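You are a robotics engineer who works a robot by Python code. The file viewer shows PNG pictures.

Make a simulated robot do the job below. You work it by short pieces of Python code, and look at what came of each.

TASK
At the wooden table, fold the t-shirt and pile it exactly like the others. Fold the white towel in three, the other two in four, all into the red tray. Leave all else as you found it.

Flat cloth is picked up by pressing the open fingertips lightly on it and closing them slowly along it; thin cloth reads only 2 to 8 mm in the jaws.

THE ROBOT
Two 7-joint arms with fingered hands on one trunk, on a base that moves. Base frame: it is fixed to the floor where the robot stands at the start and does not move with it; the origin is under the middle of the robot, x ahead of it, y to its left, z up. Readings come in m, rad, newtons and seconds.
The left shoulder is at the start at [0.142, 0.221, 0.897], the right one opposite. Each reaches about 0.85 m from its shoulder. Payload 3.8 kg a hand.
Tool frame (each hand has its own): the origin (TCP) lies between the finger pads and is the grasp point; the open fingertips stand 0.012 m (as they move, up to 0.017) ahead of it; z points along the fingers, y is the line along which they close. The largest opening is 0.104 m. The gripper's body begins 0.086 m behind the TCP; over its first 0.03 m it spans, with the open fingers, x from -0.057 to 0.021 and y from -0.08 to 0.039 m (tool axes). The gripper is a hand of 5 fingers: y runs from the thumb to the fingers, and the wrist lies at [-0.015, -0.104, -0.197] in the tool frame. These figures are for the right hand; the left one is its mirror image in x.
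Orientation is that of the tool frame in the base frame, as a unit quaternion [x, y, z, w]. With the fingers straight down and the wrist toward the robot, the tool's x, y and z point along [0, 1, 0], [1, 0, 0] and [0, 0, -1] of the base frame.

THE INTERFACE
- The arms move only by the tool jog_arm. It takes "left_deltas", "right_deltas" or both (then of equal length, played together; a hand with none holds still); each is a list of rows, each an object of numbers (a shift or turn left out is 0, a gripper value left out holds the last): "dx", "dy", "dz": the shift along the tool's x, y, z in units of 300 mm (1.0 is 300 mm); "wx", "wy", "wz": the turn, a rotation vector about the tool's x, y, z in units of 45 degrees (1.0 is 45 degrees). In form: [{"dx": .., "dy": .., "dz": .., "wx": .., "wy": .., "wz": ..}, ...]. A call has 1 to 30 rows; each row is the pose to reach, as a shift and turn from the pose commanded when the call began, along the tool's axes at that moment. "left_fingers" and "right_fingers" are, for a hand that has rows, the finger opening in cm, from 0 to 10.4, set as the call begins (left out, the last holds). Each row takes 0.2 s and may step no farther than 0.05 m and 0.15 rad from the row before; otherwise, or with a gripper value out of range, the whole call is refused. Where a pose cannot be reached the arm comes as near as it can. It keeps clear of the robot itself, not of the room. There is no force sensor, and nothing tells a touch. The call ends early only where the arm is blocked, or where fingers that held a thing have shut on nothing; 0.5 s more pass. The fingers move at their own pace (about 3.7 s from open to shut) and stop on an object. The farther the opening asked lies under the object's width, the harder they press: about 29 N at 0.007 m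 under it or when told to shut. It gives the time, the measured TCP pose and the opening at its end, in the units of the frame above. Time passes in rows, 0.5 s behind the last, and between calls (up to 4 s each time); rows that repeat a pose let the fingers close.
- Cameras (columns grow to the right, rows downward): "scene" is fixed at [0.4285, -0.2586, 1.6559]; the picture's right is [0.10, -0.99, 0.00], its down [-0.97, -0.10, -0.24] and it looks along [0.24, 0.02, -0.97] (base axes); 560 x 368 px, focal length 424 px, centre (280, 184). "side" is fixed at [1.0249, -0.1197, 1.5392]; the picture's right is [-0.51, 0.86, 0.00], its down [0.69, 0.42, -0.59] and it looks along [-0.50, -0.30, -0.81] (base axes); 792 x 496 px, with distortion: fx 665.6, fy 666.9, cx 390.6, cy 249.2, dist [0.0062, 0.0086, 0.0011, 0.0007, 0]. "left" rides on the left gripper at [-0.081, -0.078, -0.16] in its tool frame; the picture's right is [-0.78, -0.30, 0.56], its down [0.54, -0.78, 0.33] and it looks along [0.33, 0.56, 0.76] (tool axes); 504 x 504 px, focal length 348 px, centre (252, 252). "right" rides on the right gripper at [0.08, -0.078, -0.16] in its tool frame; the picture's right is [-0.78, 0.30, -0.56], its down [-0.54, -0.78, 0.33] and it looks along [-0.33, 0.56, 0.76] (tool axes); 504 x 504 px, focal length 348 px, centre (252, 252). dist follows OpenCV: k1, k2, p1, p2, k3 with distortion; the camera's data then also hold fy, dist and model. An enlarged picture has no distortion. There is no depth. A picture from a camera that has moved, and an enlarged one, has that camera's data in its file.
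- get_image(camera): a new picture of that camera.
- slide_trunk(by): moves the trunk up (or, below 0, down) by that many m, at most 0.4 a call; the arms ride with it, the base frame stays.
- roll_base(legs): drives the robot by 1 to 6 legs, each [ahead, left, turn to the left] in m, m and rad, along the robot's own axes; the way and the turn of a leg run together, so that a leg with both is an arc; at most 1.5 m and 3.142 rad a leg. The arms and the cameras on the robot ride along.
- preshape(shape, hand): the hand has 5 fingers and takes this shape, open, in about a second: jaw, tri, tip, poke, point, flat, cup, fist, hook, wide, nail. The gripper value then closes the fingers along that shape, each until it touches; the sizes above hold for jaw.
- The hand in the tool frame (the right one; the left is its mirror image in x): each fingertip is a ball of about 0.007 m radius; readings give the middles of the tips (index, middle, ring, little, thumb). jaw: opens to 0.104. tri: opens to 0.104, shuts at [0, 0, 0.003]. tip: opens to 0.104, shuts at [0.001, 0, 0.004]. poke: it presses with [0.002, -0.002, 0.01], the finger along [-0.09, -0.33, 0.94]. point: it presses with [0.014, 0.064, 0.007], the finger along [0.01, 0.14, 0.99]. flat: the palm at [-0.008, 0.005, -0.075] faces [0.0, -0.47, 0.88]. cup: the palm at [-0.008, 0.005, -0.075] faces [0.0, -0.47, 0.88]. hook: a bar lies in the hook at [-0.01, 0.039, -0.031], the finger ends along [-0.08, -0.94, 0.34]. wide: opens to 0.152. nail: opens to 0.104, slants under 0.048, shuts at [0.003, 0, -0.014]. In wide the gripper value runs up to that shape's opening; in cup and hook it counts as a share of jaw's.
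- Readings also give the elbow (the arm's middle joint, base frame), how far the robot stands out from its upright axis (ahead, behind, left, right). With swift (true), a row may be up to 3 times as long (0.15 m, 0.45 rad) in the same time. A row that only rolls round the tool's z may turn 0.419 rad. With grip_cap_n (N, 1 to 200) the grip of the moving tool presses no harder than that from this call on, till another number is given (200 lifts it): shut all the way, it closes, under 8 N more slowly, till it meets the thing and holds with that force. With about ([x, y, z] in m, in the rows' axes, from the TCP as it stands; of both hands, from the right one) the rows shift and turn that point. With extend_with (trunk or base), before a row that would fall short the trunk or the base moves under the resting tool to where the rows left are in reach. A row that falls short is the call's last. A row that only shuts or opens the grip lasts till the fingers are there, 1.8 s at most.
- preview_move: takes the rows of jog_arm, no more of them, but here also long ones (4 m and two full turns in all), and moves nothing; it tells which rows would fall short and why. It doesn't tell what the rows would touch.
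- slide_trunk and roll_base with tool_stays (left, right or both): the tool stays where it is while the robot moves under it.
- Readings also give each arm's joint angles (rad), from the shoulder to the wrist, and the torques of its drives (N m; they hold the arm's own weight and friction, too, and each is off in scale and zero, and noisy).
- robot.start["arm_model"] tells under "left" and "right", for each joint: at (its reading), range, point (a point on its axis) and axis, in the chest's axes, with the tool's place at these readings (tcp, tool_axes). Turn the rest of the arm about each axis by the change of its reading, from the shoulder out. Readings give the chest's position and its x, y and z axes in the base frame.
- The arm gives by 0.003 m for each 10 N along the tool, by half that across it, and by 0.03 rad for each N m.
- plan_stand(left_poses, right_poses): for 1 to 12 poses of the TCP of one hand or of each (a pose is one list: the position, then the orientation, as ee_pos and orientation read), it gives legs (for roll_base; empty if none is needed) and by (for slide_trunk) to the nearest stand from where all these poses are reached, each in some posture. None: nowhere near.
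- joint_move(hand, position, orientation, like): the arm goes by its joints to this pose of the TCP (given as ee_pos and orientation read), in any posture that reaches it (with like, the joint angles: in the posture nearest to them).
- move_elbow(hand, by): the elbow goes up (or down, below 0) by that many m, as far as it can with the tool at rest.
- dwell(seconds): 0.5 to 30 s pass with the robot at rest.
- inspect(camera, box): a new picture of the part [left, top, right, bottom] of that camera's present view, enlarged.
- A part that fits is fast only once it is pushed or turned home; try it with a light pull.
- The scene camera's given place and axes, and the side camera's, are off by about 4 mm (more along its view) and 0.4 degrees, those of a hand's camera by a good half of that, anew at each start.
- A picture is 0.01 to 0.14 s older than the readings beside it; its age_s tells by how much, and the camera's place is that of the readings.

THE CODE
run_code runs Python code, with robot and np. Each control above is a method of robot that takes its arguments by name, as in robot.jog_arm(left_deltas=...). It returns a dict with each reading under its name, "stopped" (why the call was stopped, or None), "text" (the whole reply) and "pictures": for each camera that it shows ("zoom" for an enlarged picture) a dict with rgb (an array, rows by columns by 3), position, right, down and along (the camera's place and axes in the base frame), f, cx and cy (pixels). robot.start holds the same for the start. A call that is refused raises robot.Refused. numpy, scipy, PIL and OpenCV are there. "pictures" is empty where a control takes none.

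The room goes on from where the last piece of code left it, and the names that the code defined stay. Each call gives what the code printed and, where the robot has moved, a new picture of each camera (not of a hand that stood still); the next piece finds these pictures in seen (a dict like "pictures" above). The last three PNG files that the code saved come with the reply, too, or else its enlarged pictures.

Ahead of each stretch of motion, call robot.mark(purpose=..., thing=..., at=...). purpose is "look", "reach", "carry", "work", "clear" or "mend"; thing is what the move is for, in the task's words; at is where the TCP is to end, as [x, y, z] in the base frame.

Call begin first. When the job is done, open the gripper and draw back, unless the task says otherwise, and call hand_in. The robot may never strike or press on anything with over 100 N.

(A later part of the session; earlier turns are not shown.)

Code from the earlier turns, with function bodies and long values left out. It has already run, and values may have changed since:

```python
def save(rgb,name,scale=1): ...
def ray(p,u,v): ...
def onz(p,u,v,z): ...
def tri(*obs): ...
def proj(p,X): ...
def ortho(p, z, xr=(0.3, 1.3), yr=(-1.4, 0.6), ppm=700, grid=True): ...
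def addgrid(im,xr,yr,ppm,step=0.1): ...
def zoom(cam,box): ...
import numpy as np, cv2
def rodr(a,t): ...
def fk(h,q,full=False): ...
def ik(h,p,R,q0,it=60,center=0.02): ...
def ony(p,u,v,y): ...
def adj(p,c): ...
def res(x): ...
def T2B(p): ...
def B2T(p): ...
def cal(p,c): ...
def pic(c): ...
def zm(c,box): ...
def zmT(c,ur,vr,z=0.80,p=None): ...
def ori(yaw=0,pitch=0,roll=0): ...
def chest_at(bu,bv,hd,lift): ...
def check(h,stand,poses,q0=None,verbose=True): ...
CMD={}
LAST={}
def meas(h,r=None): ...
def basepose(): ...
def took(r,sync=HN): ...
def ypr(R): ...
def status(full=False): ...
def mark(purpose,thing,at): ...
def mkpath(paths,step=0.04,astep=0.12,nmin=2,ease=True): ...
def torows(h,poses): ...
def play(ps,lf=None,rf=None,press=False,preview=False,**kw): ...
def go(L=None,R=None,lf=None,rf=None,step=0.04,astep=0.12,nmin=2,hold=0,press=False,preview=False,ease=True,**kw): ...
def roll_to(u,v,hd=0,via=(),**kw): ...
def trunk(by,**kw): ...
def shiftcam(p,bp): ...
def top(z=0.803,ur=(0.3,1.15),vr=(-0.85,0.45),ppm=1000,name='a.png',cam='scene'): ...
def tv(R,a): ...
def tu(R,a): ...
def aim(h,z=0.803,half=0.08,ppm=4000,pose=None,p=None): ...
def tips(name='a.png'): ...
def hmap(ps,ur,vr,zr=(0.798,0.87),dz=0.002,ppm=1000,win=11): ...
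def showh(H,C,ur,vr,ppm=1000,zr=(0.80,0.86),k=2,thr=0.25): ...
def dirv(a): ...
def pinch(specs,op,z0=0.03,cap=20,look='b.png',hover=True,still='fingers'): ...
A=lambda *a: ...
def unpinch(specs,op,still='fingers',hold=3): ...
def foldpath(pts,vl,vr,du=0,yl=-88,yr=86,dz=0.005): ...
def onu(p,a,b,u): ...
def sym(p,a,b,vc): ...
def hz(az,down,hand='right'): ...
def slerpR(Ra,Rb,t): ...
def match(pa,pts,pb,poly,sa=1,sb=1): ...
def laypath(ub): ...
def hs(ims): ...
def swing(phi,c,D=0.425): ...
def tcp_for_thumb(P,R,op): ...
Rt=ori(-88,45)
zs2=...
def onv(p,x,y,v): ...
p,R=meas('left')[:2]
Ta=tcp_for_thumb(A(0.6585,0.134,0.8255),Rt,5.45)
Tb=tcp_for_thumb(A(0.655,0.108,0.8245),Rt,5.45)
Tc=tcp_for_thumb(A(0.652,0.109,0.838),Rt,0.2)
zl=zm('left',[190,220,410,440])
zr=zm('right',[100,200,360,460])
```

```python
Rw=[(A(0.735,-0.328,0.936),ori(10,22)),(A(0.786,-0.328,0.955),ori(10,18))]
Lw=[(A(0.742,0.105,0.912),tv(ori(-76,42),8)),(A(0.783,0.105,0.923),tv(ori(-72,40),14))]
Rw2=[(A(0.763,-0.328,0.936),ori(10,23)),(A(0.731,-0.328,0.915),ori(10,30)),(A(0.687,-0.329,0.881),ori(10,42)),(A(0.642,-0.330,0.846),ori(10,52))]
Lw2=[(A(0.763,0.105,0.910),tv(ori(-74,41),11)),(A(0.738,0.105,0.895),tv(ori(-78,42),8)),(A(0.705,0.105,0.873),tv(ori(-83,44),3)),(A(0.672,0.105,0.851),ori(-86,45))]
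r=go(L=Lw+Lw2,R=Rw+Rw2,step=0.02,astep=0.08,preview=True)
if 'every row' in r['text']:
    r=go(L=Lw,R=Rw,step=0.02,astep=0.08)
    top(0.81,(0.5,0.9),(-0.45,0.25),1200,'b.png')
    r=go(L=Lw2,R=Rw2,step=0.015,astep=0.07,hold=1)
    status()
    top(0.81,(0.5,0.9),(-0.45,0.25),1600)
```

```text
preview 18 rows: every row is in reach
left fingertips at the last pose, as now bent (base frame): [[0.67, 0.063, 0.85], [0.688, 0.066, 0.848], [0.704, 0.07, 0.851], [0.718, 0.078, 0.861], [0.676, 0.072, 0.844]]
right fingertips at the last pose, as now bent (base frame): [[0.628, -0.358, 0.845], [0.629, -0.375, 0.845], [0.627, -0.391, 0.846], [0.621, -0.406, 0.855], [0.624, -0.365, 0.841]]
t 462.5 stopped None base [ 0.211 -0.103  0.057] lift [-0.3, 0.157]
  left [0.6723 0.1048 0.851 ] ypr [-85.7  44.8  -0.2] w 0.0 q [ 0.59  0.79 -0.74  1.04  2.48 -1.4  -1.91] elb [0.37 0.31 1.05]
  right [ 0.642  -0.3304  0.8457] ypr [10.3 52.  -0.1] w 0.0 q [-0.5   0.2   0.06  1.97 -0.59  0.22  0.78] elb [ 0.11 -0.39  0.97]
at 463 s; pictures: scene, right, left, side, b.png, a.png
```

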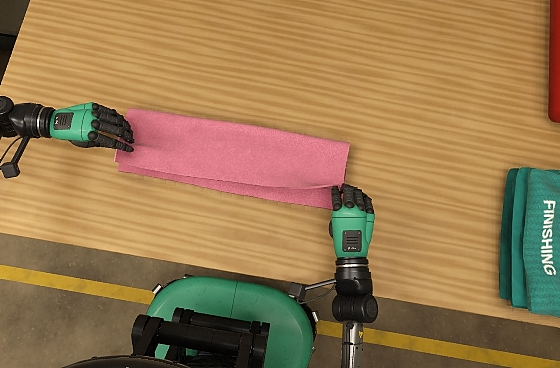

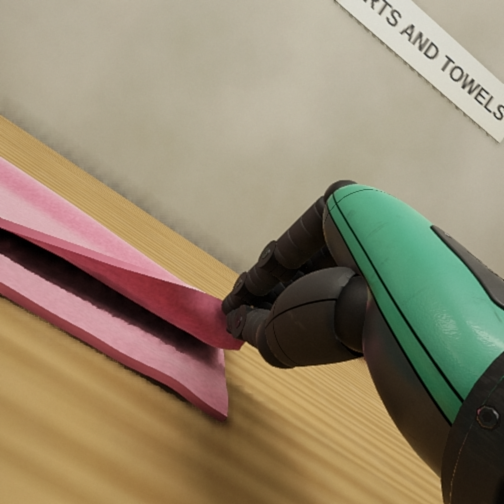

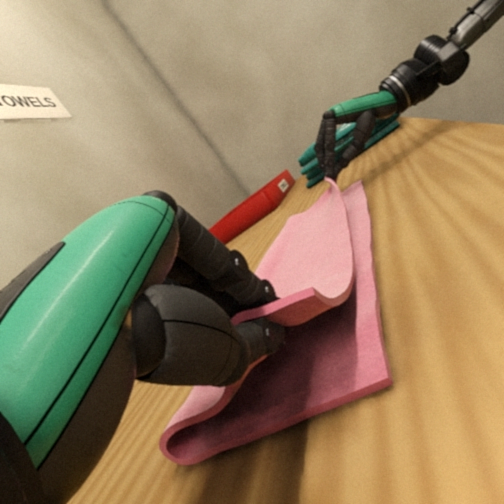

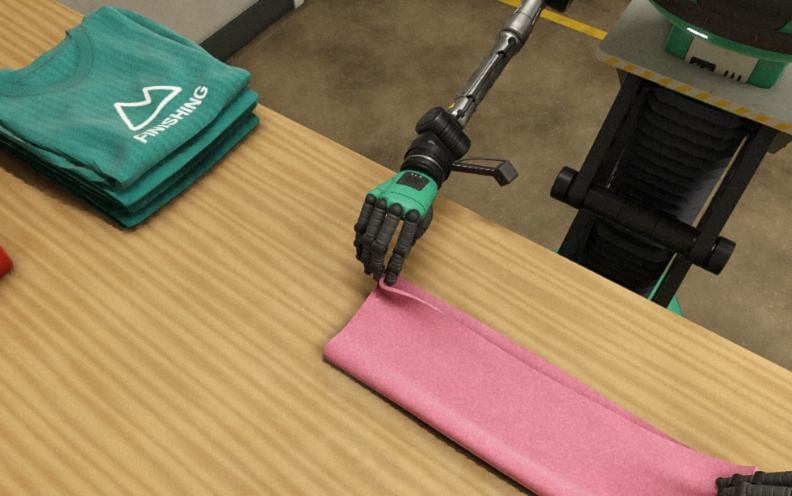

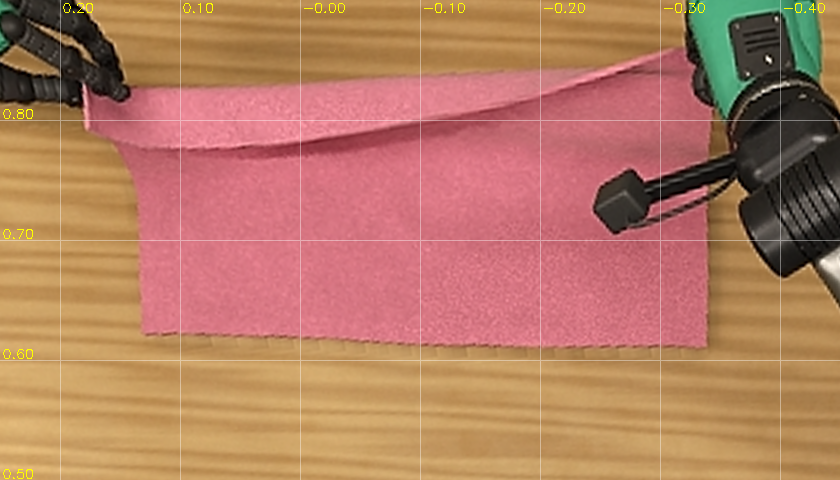

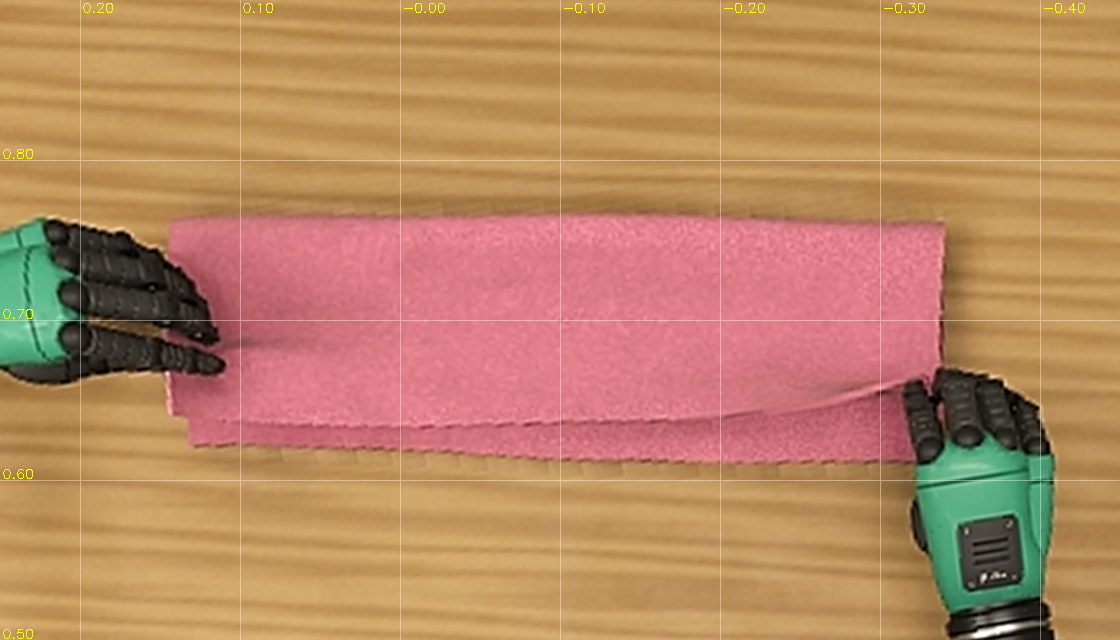

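```python
Rr=ori(12,56)
mark('work','pink towel, fold in half',A(0.627,-0.331,0.838))
r=go(L=[(A(0.670,0.105,0.846),ori(-86,45))],R=[(A(0.627,-0.331,0.838),Rr)],step=0.01,nmin=3)
top(0.81,(0.5,0.9),(-0.45,0.25),1200,'b.png')
mark('clear','pink towel',A(0.60,-0.35,0.85))
r=go(L=[(A(0.670,0.135,0.854),ori(-86,45))],R=[(A(0.603,-0.348,0.850),Rr)],lf=3.0,rf=3.0,nmin=7,ease=False,hold=1)
status()
top(0.81,(0.5,0.9),(-0.45,0.25),1600)
```

```text
t 465.2 stopped None base [ 0.211 -0.103  0.057] lift [-0.3, 0.157]
  left [0.6693 0.1349 0.854 ] ypr [-86.3  44.8   0.6] w 0.0298 q [ 0.59  0.81 -0.71  0.98  2.49 -1.48 -1.93] elb [0.37 0.31 1.05]
  right [ 0.6033 -0.3481  0.8502] ypr [11.8 56.1  0.4] w 0.03 q [-0.61  0.15  0.16  1.97 -0.58  0.44  0.78] elb [ 0.08 -0.37  0.98]
at 465 s; pictures: scene, right, left, side, b.png, a.png
```

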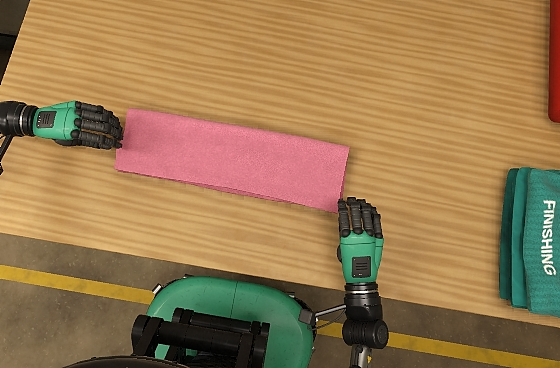

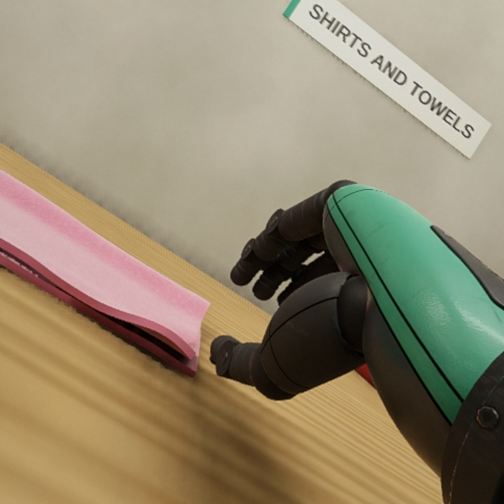

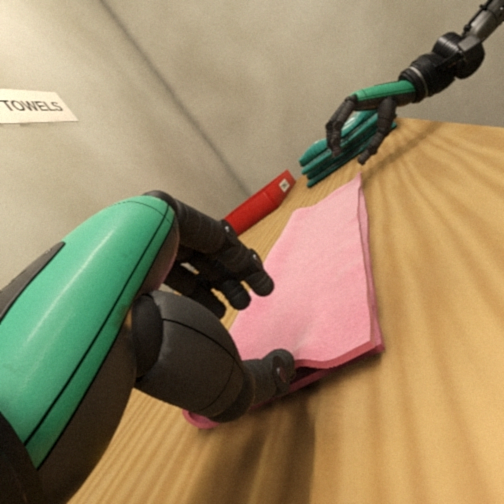

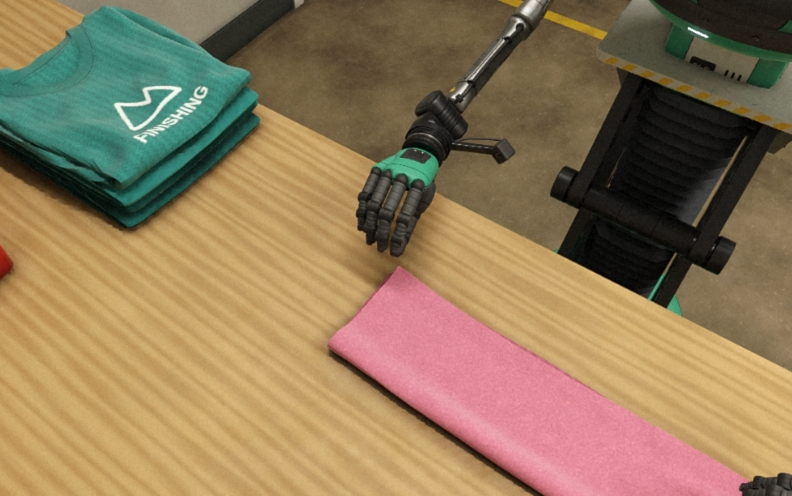

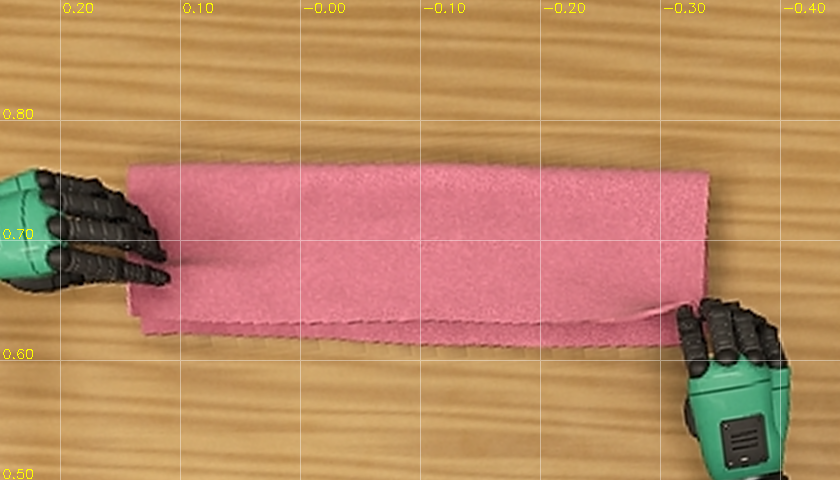

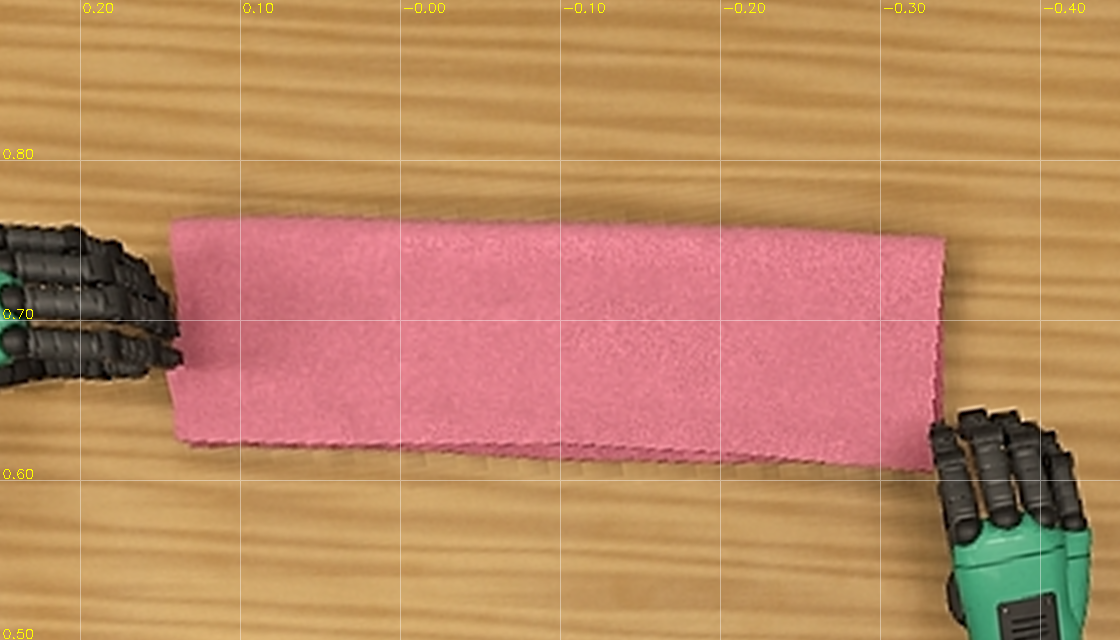

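```python
cf=[(A(0.64,-0.15,0.93),ori(50,25)),(A(0.688,0.115,0.86),ori(92,0)),(A(0.688,0.115,0.812),ori(92,0)),(A(0.686,-0.07,0.99),ori(90,25)),(A(0.68,-0.285,0.868),ori(88,57)),(A(0.68,-0.33,0.875),ori(88,57)),(A(0.68,-0.33,0.8135),tv(ori(90,7),-3))]
lc=[(A(0.66,0.2,0.95),ori(-80,30)),(A(0.685,-0.11,0.818),tv(ori(-90,7),-3))]
for st in ((0.211,-0.103,0,0.25),(0.211,-0.103,0,0.20),(0.265,-0.13,0,0.30),(0.265,-0.13,0,0.25)):
    print(st)
    check('right',st,cf,q0=LAST['right_joint angles'])
    check('left',st,lc,q0=LAST['left_joint angles'])
```

```text
(0.211, -0.103, 0, 0.25)
right [ 0.64 -0.15  0.93] err 0.000 0.00 q [ 0.73  1.09 -0.97  2.3   0.79 -0.58  0.36] margin 0.22 j4 elbow [ 0.36 -0.57  1.06]
right [0.69 0.12 0.86] err 0.000 0.00 q [ 1.33 -0.12 -1.42  0.95  1.58 -0.99 -0.68] margin 0.28 j2 elbow [ 0.52 -0.26  1.08]
right [0.69 0.12 0.81] err 0.000 0.00 q [ 1.27 -0.16 -1.47  0.84  1.61 -0.92 -0.77] margin 0.24 j2 elbow [ 0.51 -0.25  1.07]
right [ 0.69 -0.07  0.99] err 0.000 0.00 q [ 1.07  0.6  -0.94  1.67  1.84 -1.04 -0.83] margin 0.84 j4 elbow [ 0.47 -0.47  1.05]
right [ 0.68 -0.28  0.87] err 0.000 0.00 q [ 0.45  0.52 -0.17  1.13  2.19 -1.62 -1.67] margin 0.38 j6 elbow [ 0.37 -0.47  0.95]
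right [ 0.68 -0.33  0.88] err 0.000 0.00 q [ 0.5   0.61 -0.2   1.04  2.26 -1.7  -1.7 ] margin 0.31 j6 elbow [ 0.37 -0.49  0.96]
right [ 0.68 -0.33  0.81] err 0.000 0.00 q [ 0.61  0.89 -0.62  1.53  1.73 -1.3  -1.37] margin 0.71 j6 elbow [ 0.37 -0.54  1.02]
left [0.66 0.2  0.95] err 0.000 0.00 q [ 0.34  0.98 -0.03  1.53  2.12 -1.5  -1.33] margin 0.51 j6 elbow [0.32 0.36 1.02]
left [ 0.68 -0.11  0.82] err 0.000 0.00 q [ 0.81  0.47 -0.91  1.55  1.37 -1.14 -0.91] margin 0.87 j6 elbow [0.44 0.23 0.98]
(0.211, -0.103, 0, 0.2)
right [ 0.64 -0.15  0.93] err 0.000 0.00 q [ 0.72  1.08 -0.71  2.44  0.89 -0.77  0.34] margin 0.07 j4 elbow [ 0.37 -0.57  1.  ]
right [0.69 0.12 0.86] err 0.000 0.00 q [ 1.45 -0.06 -1.35  1.16  1.49 -1.08 -0.5 ] margin 0.35 j2 elbow [ 0.55 -0.28  1.04]
right [0.69 0.12 0.81] err 0.000 0.00 q [ 1.4  -0.06 -1.42  1.11  1.5  -1.   -0.56] margin 0.34 j2 elbow [ 0.55 -0.28  1.02]
right [ 0.69 -0.07  0.99] err 0.000 0.00 q [ 1.21  0.63 -0.88  1.79  1.83 -1.09 -0.67] margin 0.72 j4 elbow [ 0.5  -0.48  1.01]
right [ 0.68 -0.28  0.87] err 0.000 0.00 q [ 0.42  0.55 -0.03  1.43  2.18 -1.58 -1.47] margin 0.42 j6 elbow [ 0.36 -0.48  0.88]
right [ 0.68 -0.33  0.88] err 0.000 0.00 q [ 0.44  0.63 -0.02  1.34  2.26 -1.65 -1.5 ] margin 0.35 j6 elbow [ 0.36 -0.5   0.9 ]
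right [ 0.68 -0.33  0.81] err 0.000 0.00 q [ 0.66  1.   -0.52  1.72  1.78 -1.33 -1.24] margin 0.67 j6 elbow [ 0.37 -0.56  0.98]
left [0.66 0.2  0.95] err 0.000 0.00 q [ 0.35  1.02  0.13  1.67  2.16 -1.53 -1.19] margin 0.48 j6 elbow [0.33 0.37 0.98]
left [ 0.68 -0.11  0.82] err 0.000 0.00 q [ 0.94  0.55 -0.9   1.74  1.39 -1.18 -0.75] margin 0.77 j4 elbow [0.47 0.25 0.94]
(0.265, -0.13, 0, 0.3)
right [ 0.64 -0.15  0.93] err 0.000 0.00 q [ 0.52  1.01 -1.06  2.29  0.45 -0.55  0.52] margin 0.22 j4 elbow [ 0.38 -0.58  1.08]
right [0.69 0.12 0.86] err 0.000 0.00 q [ 1.16 -0.2  -1.51  0.88  1.55 -0.88 -0.67] margin 0.20 j2 elbow [ 0.54 -0.26  1.12]
right [0.69 0.12 0.81] err 0.000 0.00 q [ 1.08 -0.27 -1.53  0.71  1.59 -0.82 -0.81] margin 0.13 j2 elbow [ 0.52 -0.24  1.1 ]
right [ 0.69 -0.07  0.99] err 0.000 0.00 q [ 0.93  0.61 -1.07  1.74  1.8  -0.88 -0.84] margin 0.78 j4 elbow [ 0.49 -0.5   1.09]
right [ 0.68 -0.28  0.87] err 0.000 0.00 q [ 0.26  0.47 -0.19  1.13  2.15 -1.6  -1.79] margin 0.41 j6 elbow [ 0.37 -0.48  0.98]
right [ 0.68 -0.33  0.88] err 0.000 0.00 q [ 0.3   0.55 -0.2   1.06  2.22 -1.67 -1.81] margin 0.34 j6 elbow [ 0.38 -0.5   1.  ]
right [ 0.68 -0.33  0.81] err 0.000 0.00 q [ 0.36  0.83 -0.57  1.57  1.63 -1.21 -1.39] margin 0.79 j6 elbow [ 0.37 -0.56  1.04]
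left [0.66 0.2  0.95] err 0.000 0.00 q [ 0.06  0.97  0.06  1.49  2.13 -1.52 -1.49] margin 0.49 j6 elbow [0.32 0.33 1.07]
left [ 0.68 -0.11  0.82] err 0.000 0.00 q [ 0.54  0.52 -0.83  1.6   1.32 -1.1  -1.02] margin 0.91 j6 elbow [0.43 0.22 1.01]
(0.265, -0.13, 0, 0.25)
right [ 0.64 -0.15  0.93] err 0.000 0.00 q [ 0.51  1.02 -0.86  2.46  0.56 -0.72  0.47] margin 0.05 j4 elbow [ 0.39 -0.59  1.03]
right [0.69 0.12 0.86] err 0.000 0.00 q [ 1.29 -0.11 -1.45  1.14  1.43 -0.97 -0.46] margin 0.29 j2 elbow [ 0.57 -0.29  1.07]
right [0.69 0.12 0.81] err 0.000 0.00 q [ 1.22 -0.14 -1.49  1.05  1.44 -0.89 -0.54] margin 0.26 j2 elbow [ 0.56 -0.28  1.06]
right [ 0.69 -0.07  0.99] err 0.000 0.00 q [ 1.07  0.66 -1.02  1.88  1.76 -0.92 -0.66] margin 0.63 j4 elbow [ 0.52 -0.51  1.05]
right [ 0.68 -0.28  0.87] err 0.000 0.00 q [ 0.2   0.5  -0.06  1.45  2.15 -1.55 -1.6 ] margin 0.46 j6 elbow [ 0.36 -0.49  0.92]
right [ 0.68 -0.33  0.88] err 0.000 0.00 q [ 0.22  0.58 -0.03  1.38  2.22 -1.62 -1.62] margin 0.39 j6 elbow [ 0.36 -0.51  0.94]
right [ 0.68 -0.33  0.81] err 0.000 0.00 q [ 0.37  0.93 -0.46  1.79  1.65 -1.25 -1.25] margin 0.72 j4 elbow [ 0.38 -0.58  1.01]
left [0.66 0.2  0.95] err 0.000 0.00 q [ 0.01  1.01  0.26  1.66  2.17 -1.54 -1.36] margin 0.46 j6 elbow [0.32 0.34 1.02]
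left [ 0.68 -0.11  0.82] err 0.000 0.00 q [ 0.65  0.62 -0.83  1.81  1.33 -1.14 -0.85] margin 0.70 j4 elbow [0.45 0.24 0.97]
at 465 s; pictures: none, as the robot has not moved
```

```python
Rl=CMD['left'][1];Rr=CMD['right'][1]
Lw=[(A(0.668,0.168,0.866),Rl),(A(0.66,0.23,0.93),ori(-82,35)),(A(0.645,0.275,0.99),ori(-78,22))]
Rw=[(A(0.603,-0.345,0.885),ori(16,52)),(A(0.635,-0.23,0.955),ori(42,34)),(A(0.67,-0.06,0.975),ori(70,15))]
r=go(L=Lw,R=Rw,preview=True,astep=0.13)
if 'every row' in r['text']:
    mark('reach','pink towel, left end',A(0.688,0.115,0.812))
    r=go(L=Lw,R=Rw,astep=0.13,lf=5.0,rf=5.0)
    r=trunk(-0.065); status()
    top(0.81,(0.5,0.9),(-0.45,0.25),1600)
```

```text
preview 11 rows: every row is in reach
left fingertips at the last pose, as now bent (base frame): [[0.657, 0.219, 0.994], [0.674, 0.222, 0.994], [0.69, 0.225, 0.998], [0.705, 0.231, 1.01], [0.657, 0.262, 0.978]]
right fingertips at the last pose, as now bent (base frame): [[0.669, -0.071, 0.976], [0.685, -0.078, 0.976], [0.699, -0.084, 0.98], [0.713, -0.093, 0.992], [0.658, -0.114, 0.966]]
t 469.7 stopped None base [ 0.211 -0.103  0.057] lift [-0.235, 0.222]
  left [0.6463 0.2762 0.9253] ypr [-78.3  22.2  -0.2] w 0.0491 q [ 0.27  1.12  0.06  1.46  2.12 -1.58 -1.41] elb [0.31 0.38 1.04]
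  right [ 0.6706 -0.0594  0.9102] ypr [70.2 14.8  0. ] w 0.0483 q [ 0.97  0.62 -1.    1.93  1.2  -0.95 -0.19] elb [ 0.46 -0.47  1.  ]
at 470 s; pictures: scene, right, left, side, a.png
```

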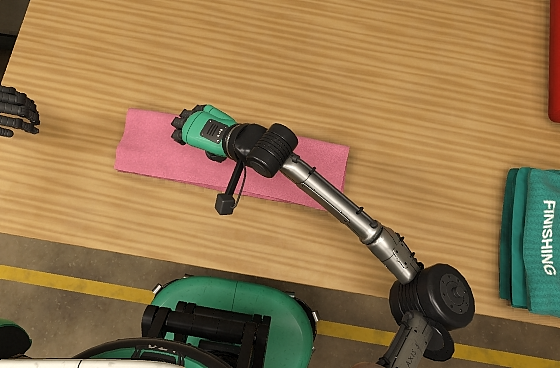

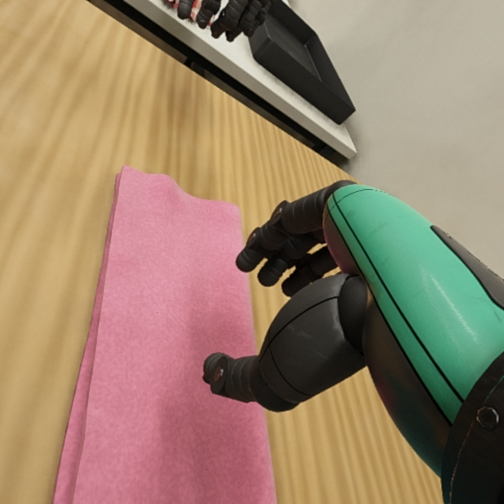

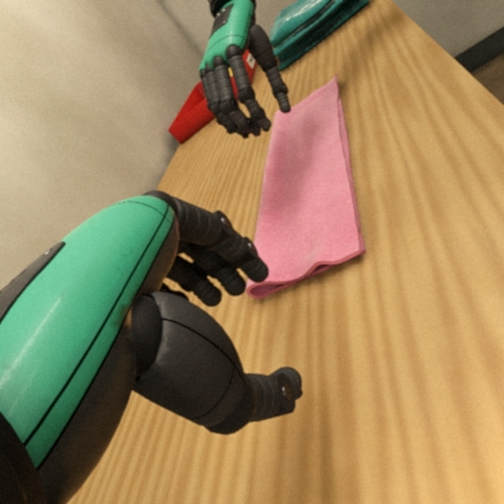

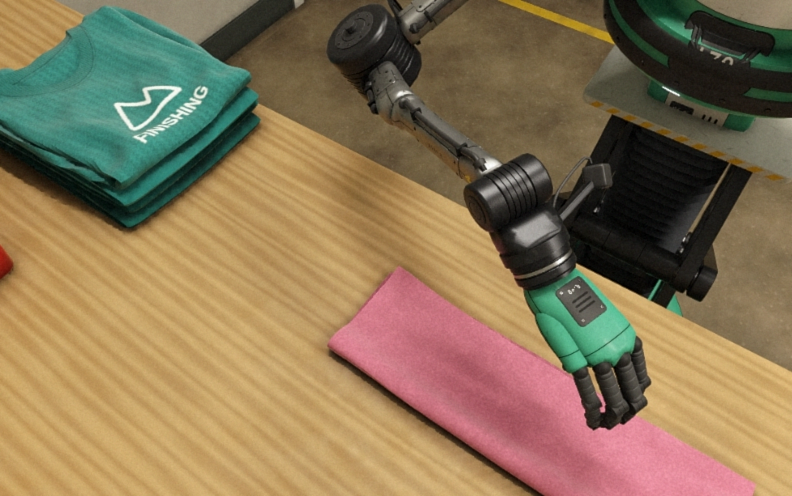

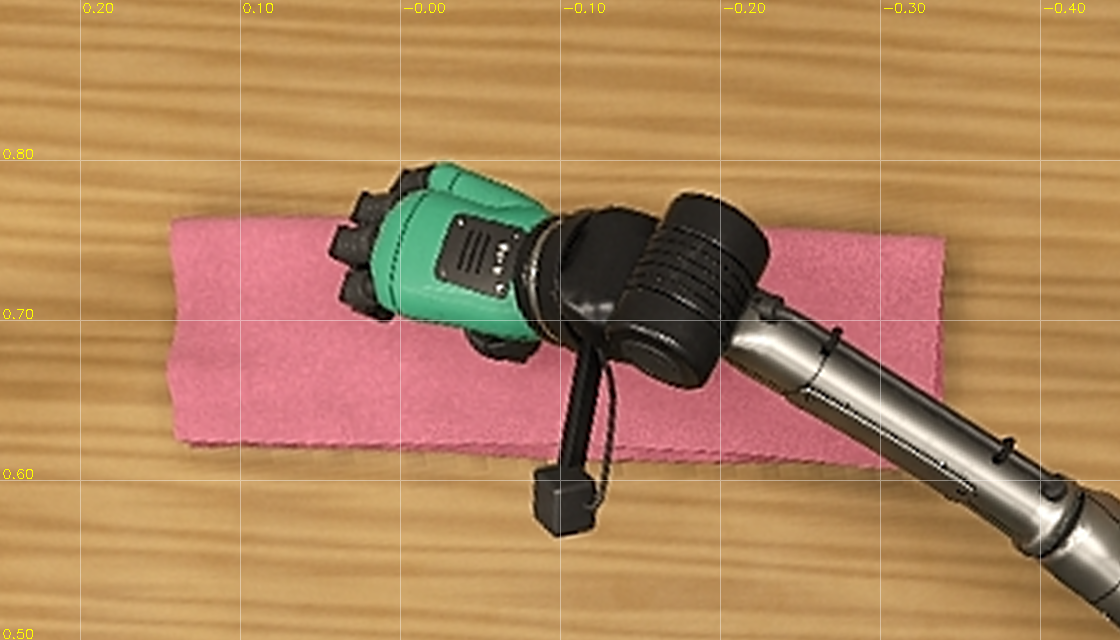

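```python
Rp=ori(91,-1.5);P=A(0.688,0.119,0.812)
r=go(R=[(A(0.684,0.06,0.885),ori(85,4)),(P+A(0,0,0.032),Rp)],step=0.035)
status()
save(aim('right',0.808,0.1,3500),'a.png')
zl=zm('left',[220,200,400,340]);save(zl['rgb'],'b.png',1.3)
```

```text
t 471.5 stopped None base [ 0.211 -0.103  0.057] lift [-0.235, 0.222]
  left [0.6463 0.276  0.9244] ypr [-78.3  22.2  -0.3] w 0.0491 q [ 0.27  1.12  0.05  1.45  2.12 -1.58 -1.41] elb [0.31 0.38 1.04]
  right [0.6878 0.119  0.843 ] ypr [90.7 -1.5  0.2] w 0.0483 q [ 1.3  -0.15 -1.33  0.97  1.42 -1.05 -0.6 ] elb [ 0.52 -0.26  1.05]
at 471 s; pictures: scene, right, side, a.png, b.png
```

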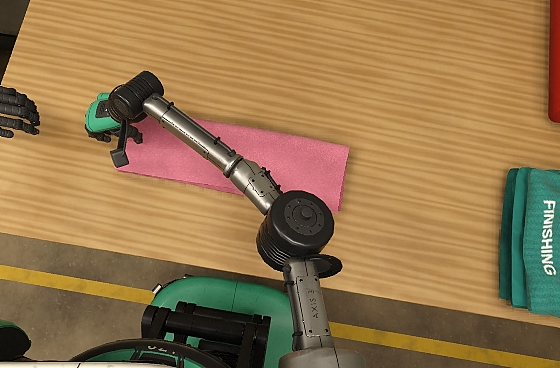

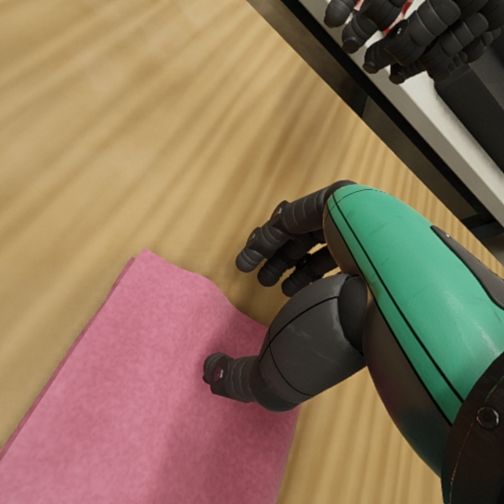

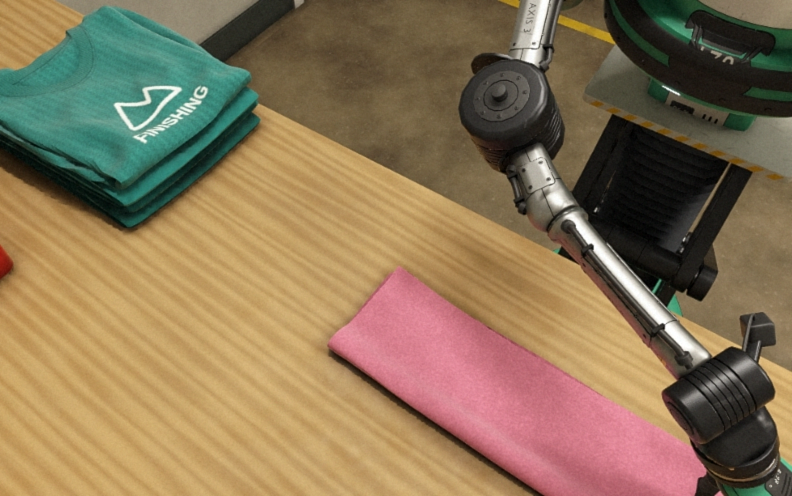

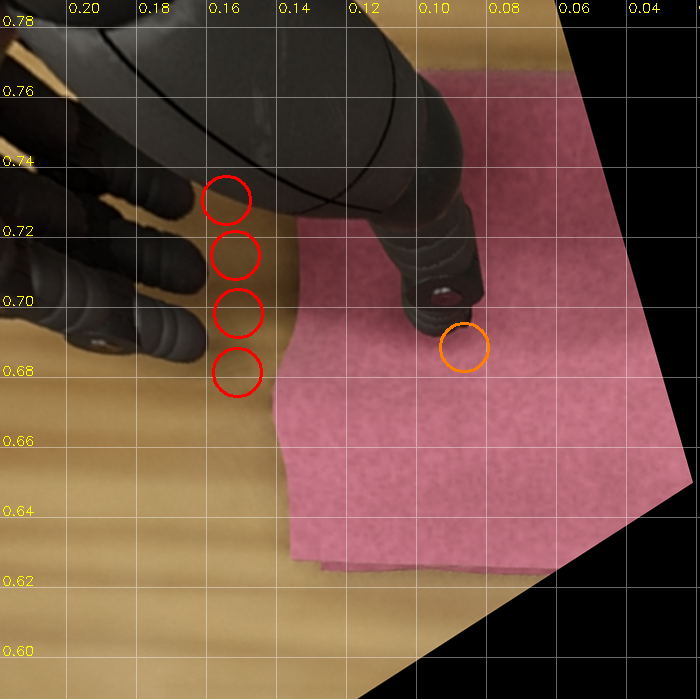

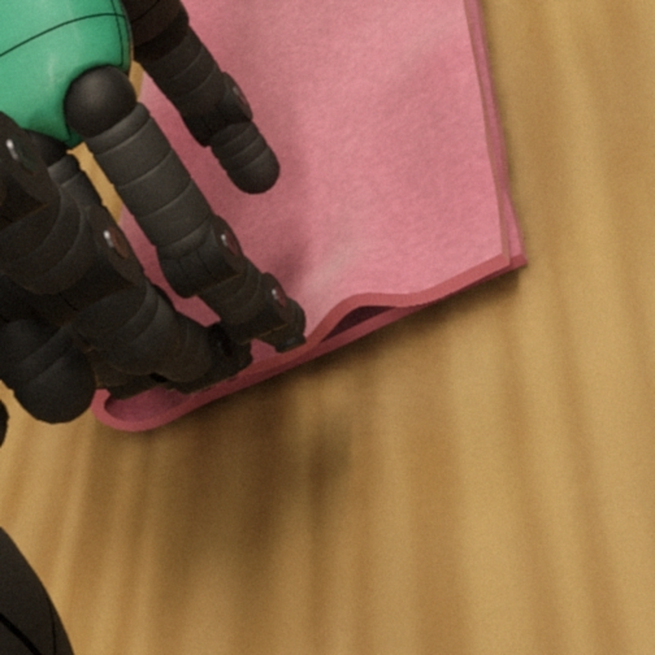

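```python
P=A(0.692,0.1145,0.812)
pinch({'right':(P,Rp)},4.9,hover=False,still='thumb',look=None)
status()
zl=zm('left',[220,200,400,340]);save(zl['rgb'],'b.png',1.3)
zr=zm('right',[100,200,360,460]);save(zr['rgb'],'a.png',1.2)
```

```text
off right [-0.0009  0.0009  0.0027] 0.001
  off right [-0.0002  0.0013  0.0042] 0.003
right w 0.0 tips y [0.0039, 0.0041, -0.0002, 0.0018, -0.0153]
t 475.0 stopped None base [ 0.211 -0.103  0.057] lift [-0.235, 0.222]
  left [0.6458 0.2755 0.9251] ypr [-78.3  22.2  -0.3] w 0.0491 q [ 0.27  1.12  0.06  1.46  2.13 -1.58 -1.41] elb [0.31 0.38 1.04]
  right [0.6922 0.0938 0.8162] ypr [91.  -1.4 -0.1] w 0.0 q [ 1.33 -0.06 -1.46  1.01  1.54 -0.96 -0.65] elb [ 0.53 -0.28  1.06]
at 475 s; pictures: scene, right, side, b.png, a.png
```

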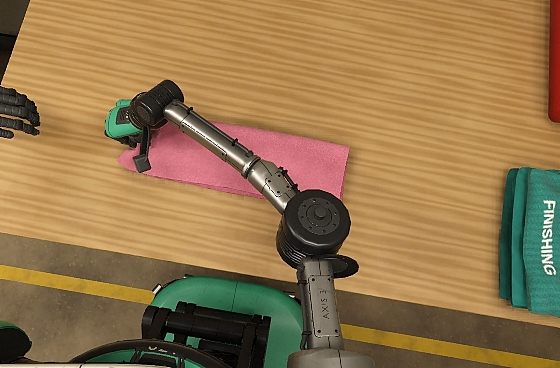

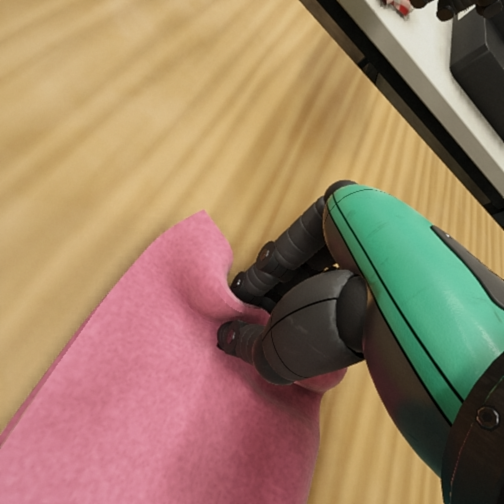

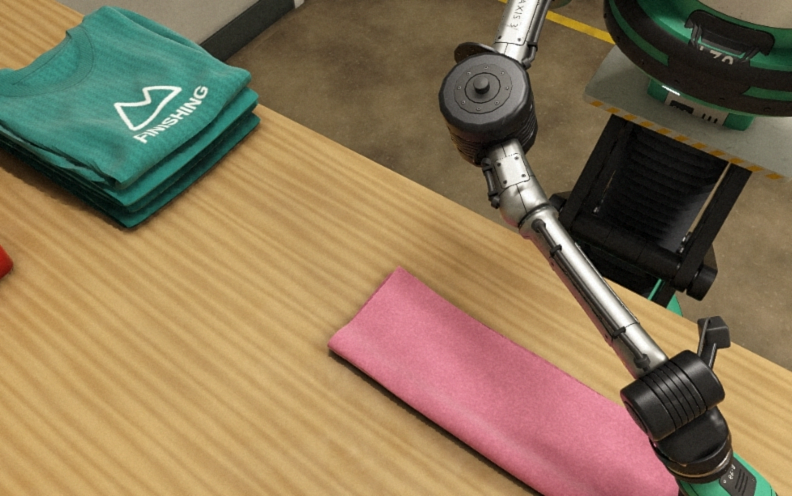

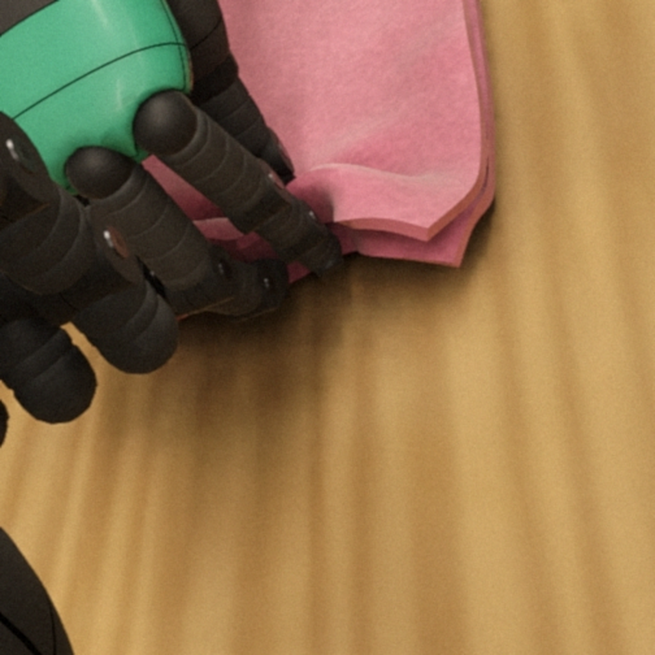

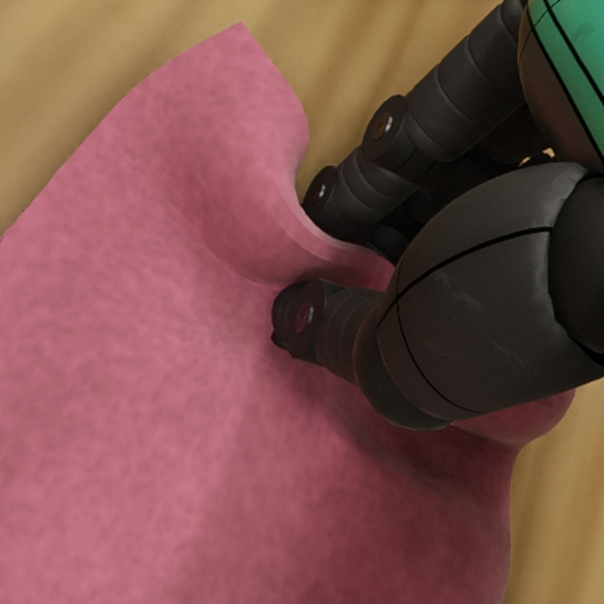

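```python
Rw=[(A(0.691,0.068,0.852),ori(91,2)),(A(0.688,-0.005,0.925),ori(90,10)),(A(0.685,-0.088,0.985),ori(89,22)),(A(0.681,-0.185,0.935),ori(87,40)),(A(0.677,-0.272,0.868),ori(86,56))]
r=go(R=Rw,step=0.028,astep=0.08,preview=True)
if 'every row' in r['text']:
    mark('work','pink towel, fold in four',Rw[-1][0])
    r=go(R=Rw,step=0.028,astep=0.08,hold=1)
    status()
    top(0.815,(0.55,0.85),(-0.45,0.05),2200)
    zd=zm('side',[280,200,620,480]);save(zd['rgb'],'b.png',1.3)
```

```text
preview 19 rows: every row is in reach
right fingertips at the last pose, as now bent (base frame): [[0.658, -0.301, 0.869], [0.676, -0.302, 0.868], [0.691, -0.31, 0.867], [0.705, -0.321, 0.876], [0.663, -0.312, 0.854]]
t 479.6 stopped None base [ 0.211 -0.103  0.057] lift [-0.235, 0.222]
  left [0.6462 0.2759 0.9244] ypr [-78.3  22.2  -0.3] w 0.0491 q [ 0.27  1.12  0.05  1.46  2.13 -1.58 -1.41] elb [0.31 0.38 1.04]
  right [ 0.6776 -0.2726  0.8672] ypr [86.7 56.1 -0.4] w 0.0 q [ 0.49  0.79 -0.5   1.33  2.53 -1.36 -1.76] elb [ 0.36 -0.52  0.96]
at 480 s; pictures: scene, right, side, a.png, b.png
```

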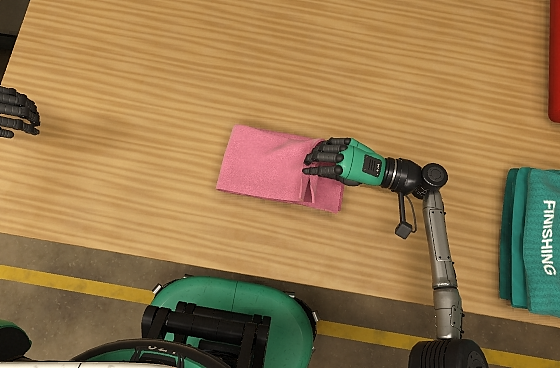

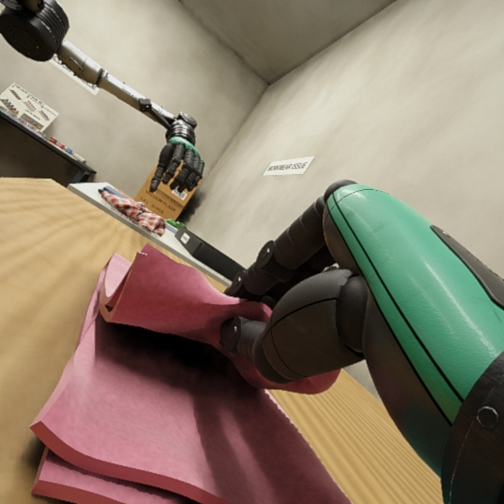

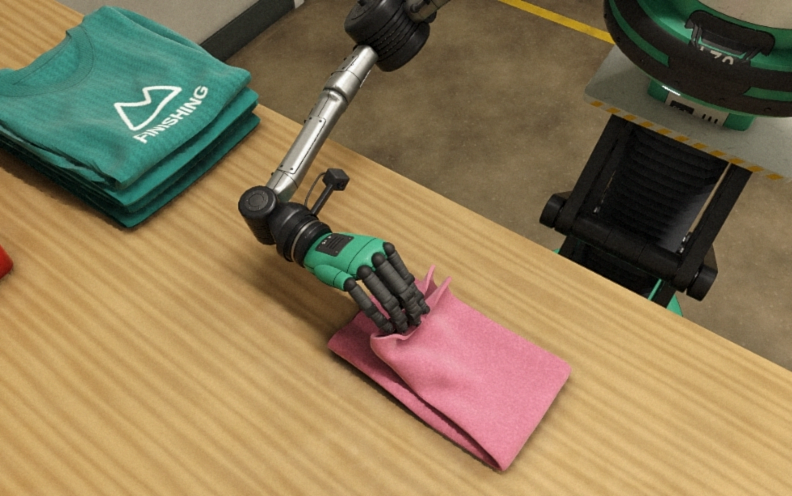

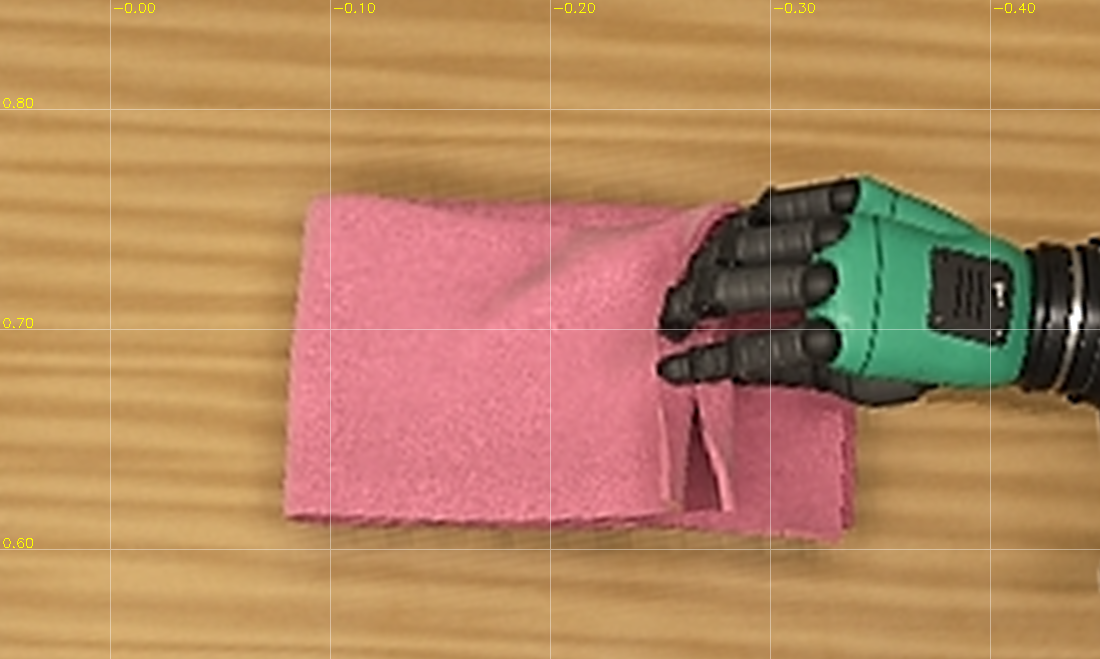

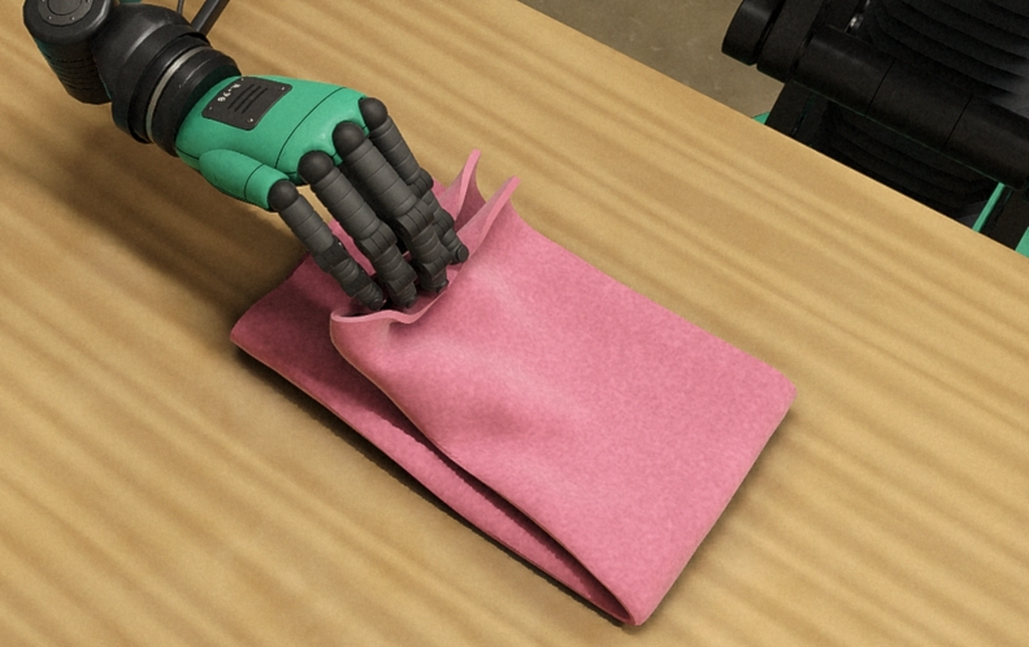

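```python
r=go(R=[(A(0.676,-0.302,0.860),ori(86,62))],step=0.01,nmin=4,hold=1)
status()
top(0.815,(0.55,0.85),(-0.45,0.05),2200)
zd=zm('side',[280,200,620,480]);save(zd['rgb'],'b.png',1.3)
```

```text
t 481.1 stopped None base [ 0.211 -0.103  0.057] lift [-0.235, 0.222]
  left [0.6463 0.2759 0.9244] ypr [-78.3  22.2  -0.3] w 0.0491 q [ 0.27  1.12  0.05  1.46  2.13 -1.58 -1.41] elb [0.31 0.38 1.04]
  right [ 0.6767 -0.3014  0.8596] ypr [84.9 62.1  1. ] w 0.0 q [ 0.45  0.68 -0.34  1.17  2.49 -1.54 -1.77] elb [ 0.36 -0.5   0.94]
at 481 s; pictures: scene, right, side, a.png, b.png
```

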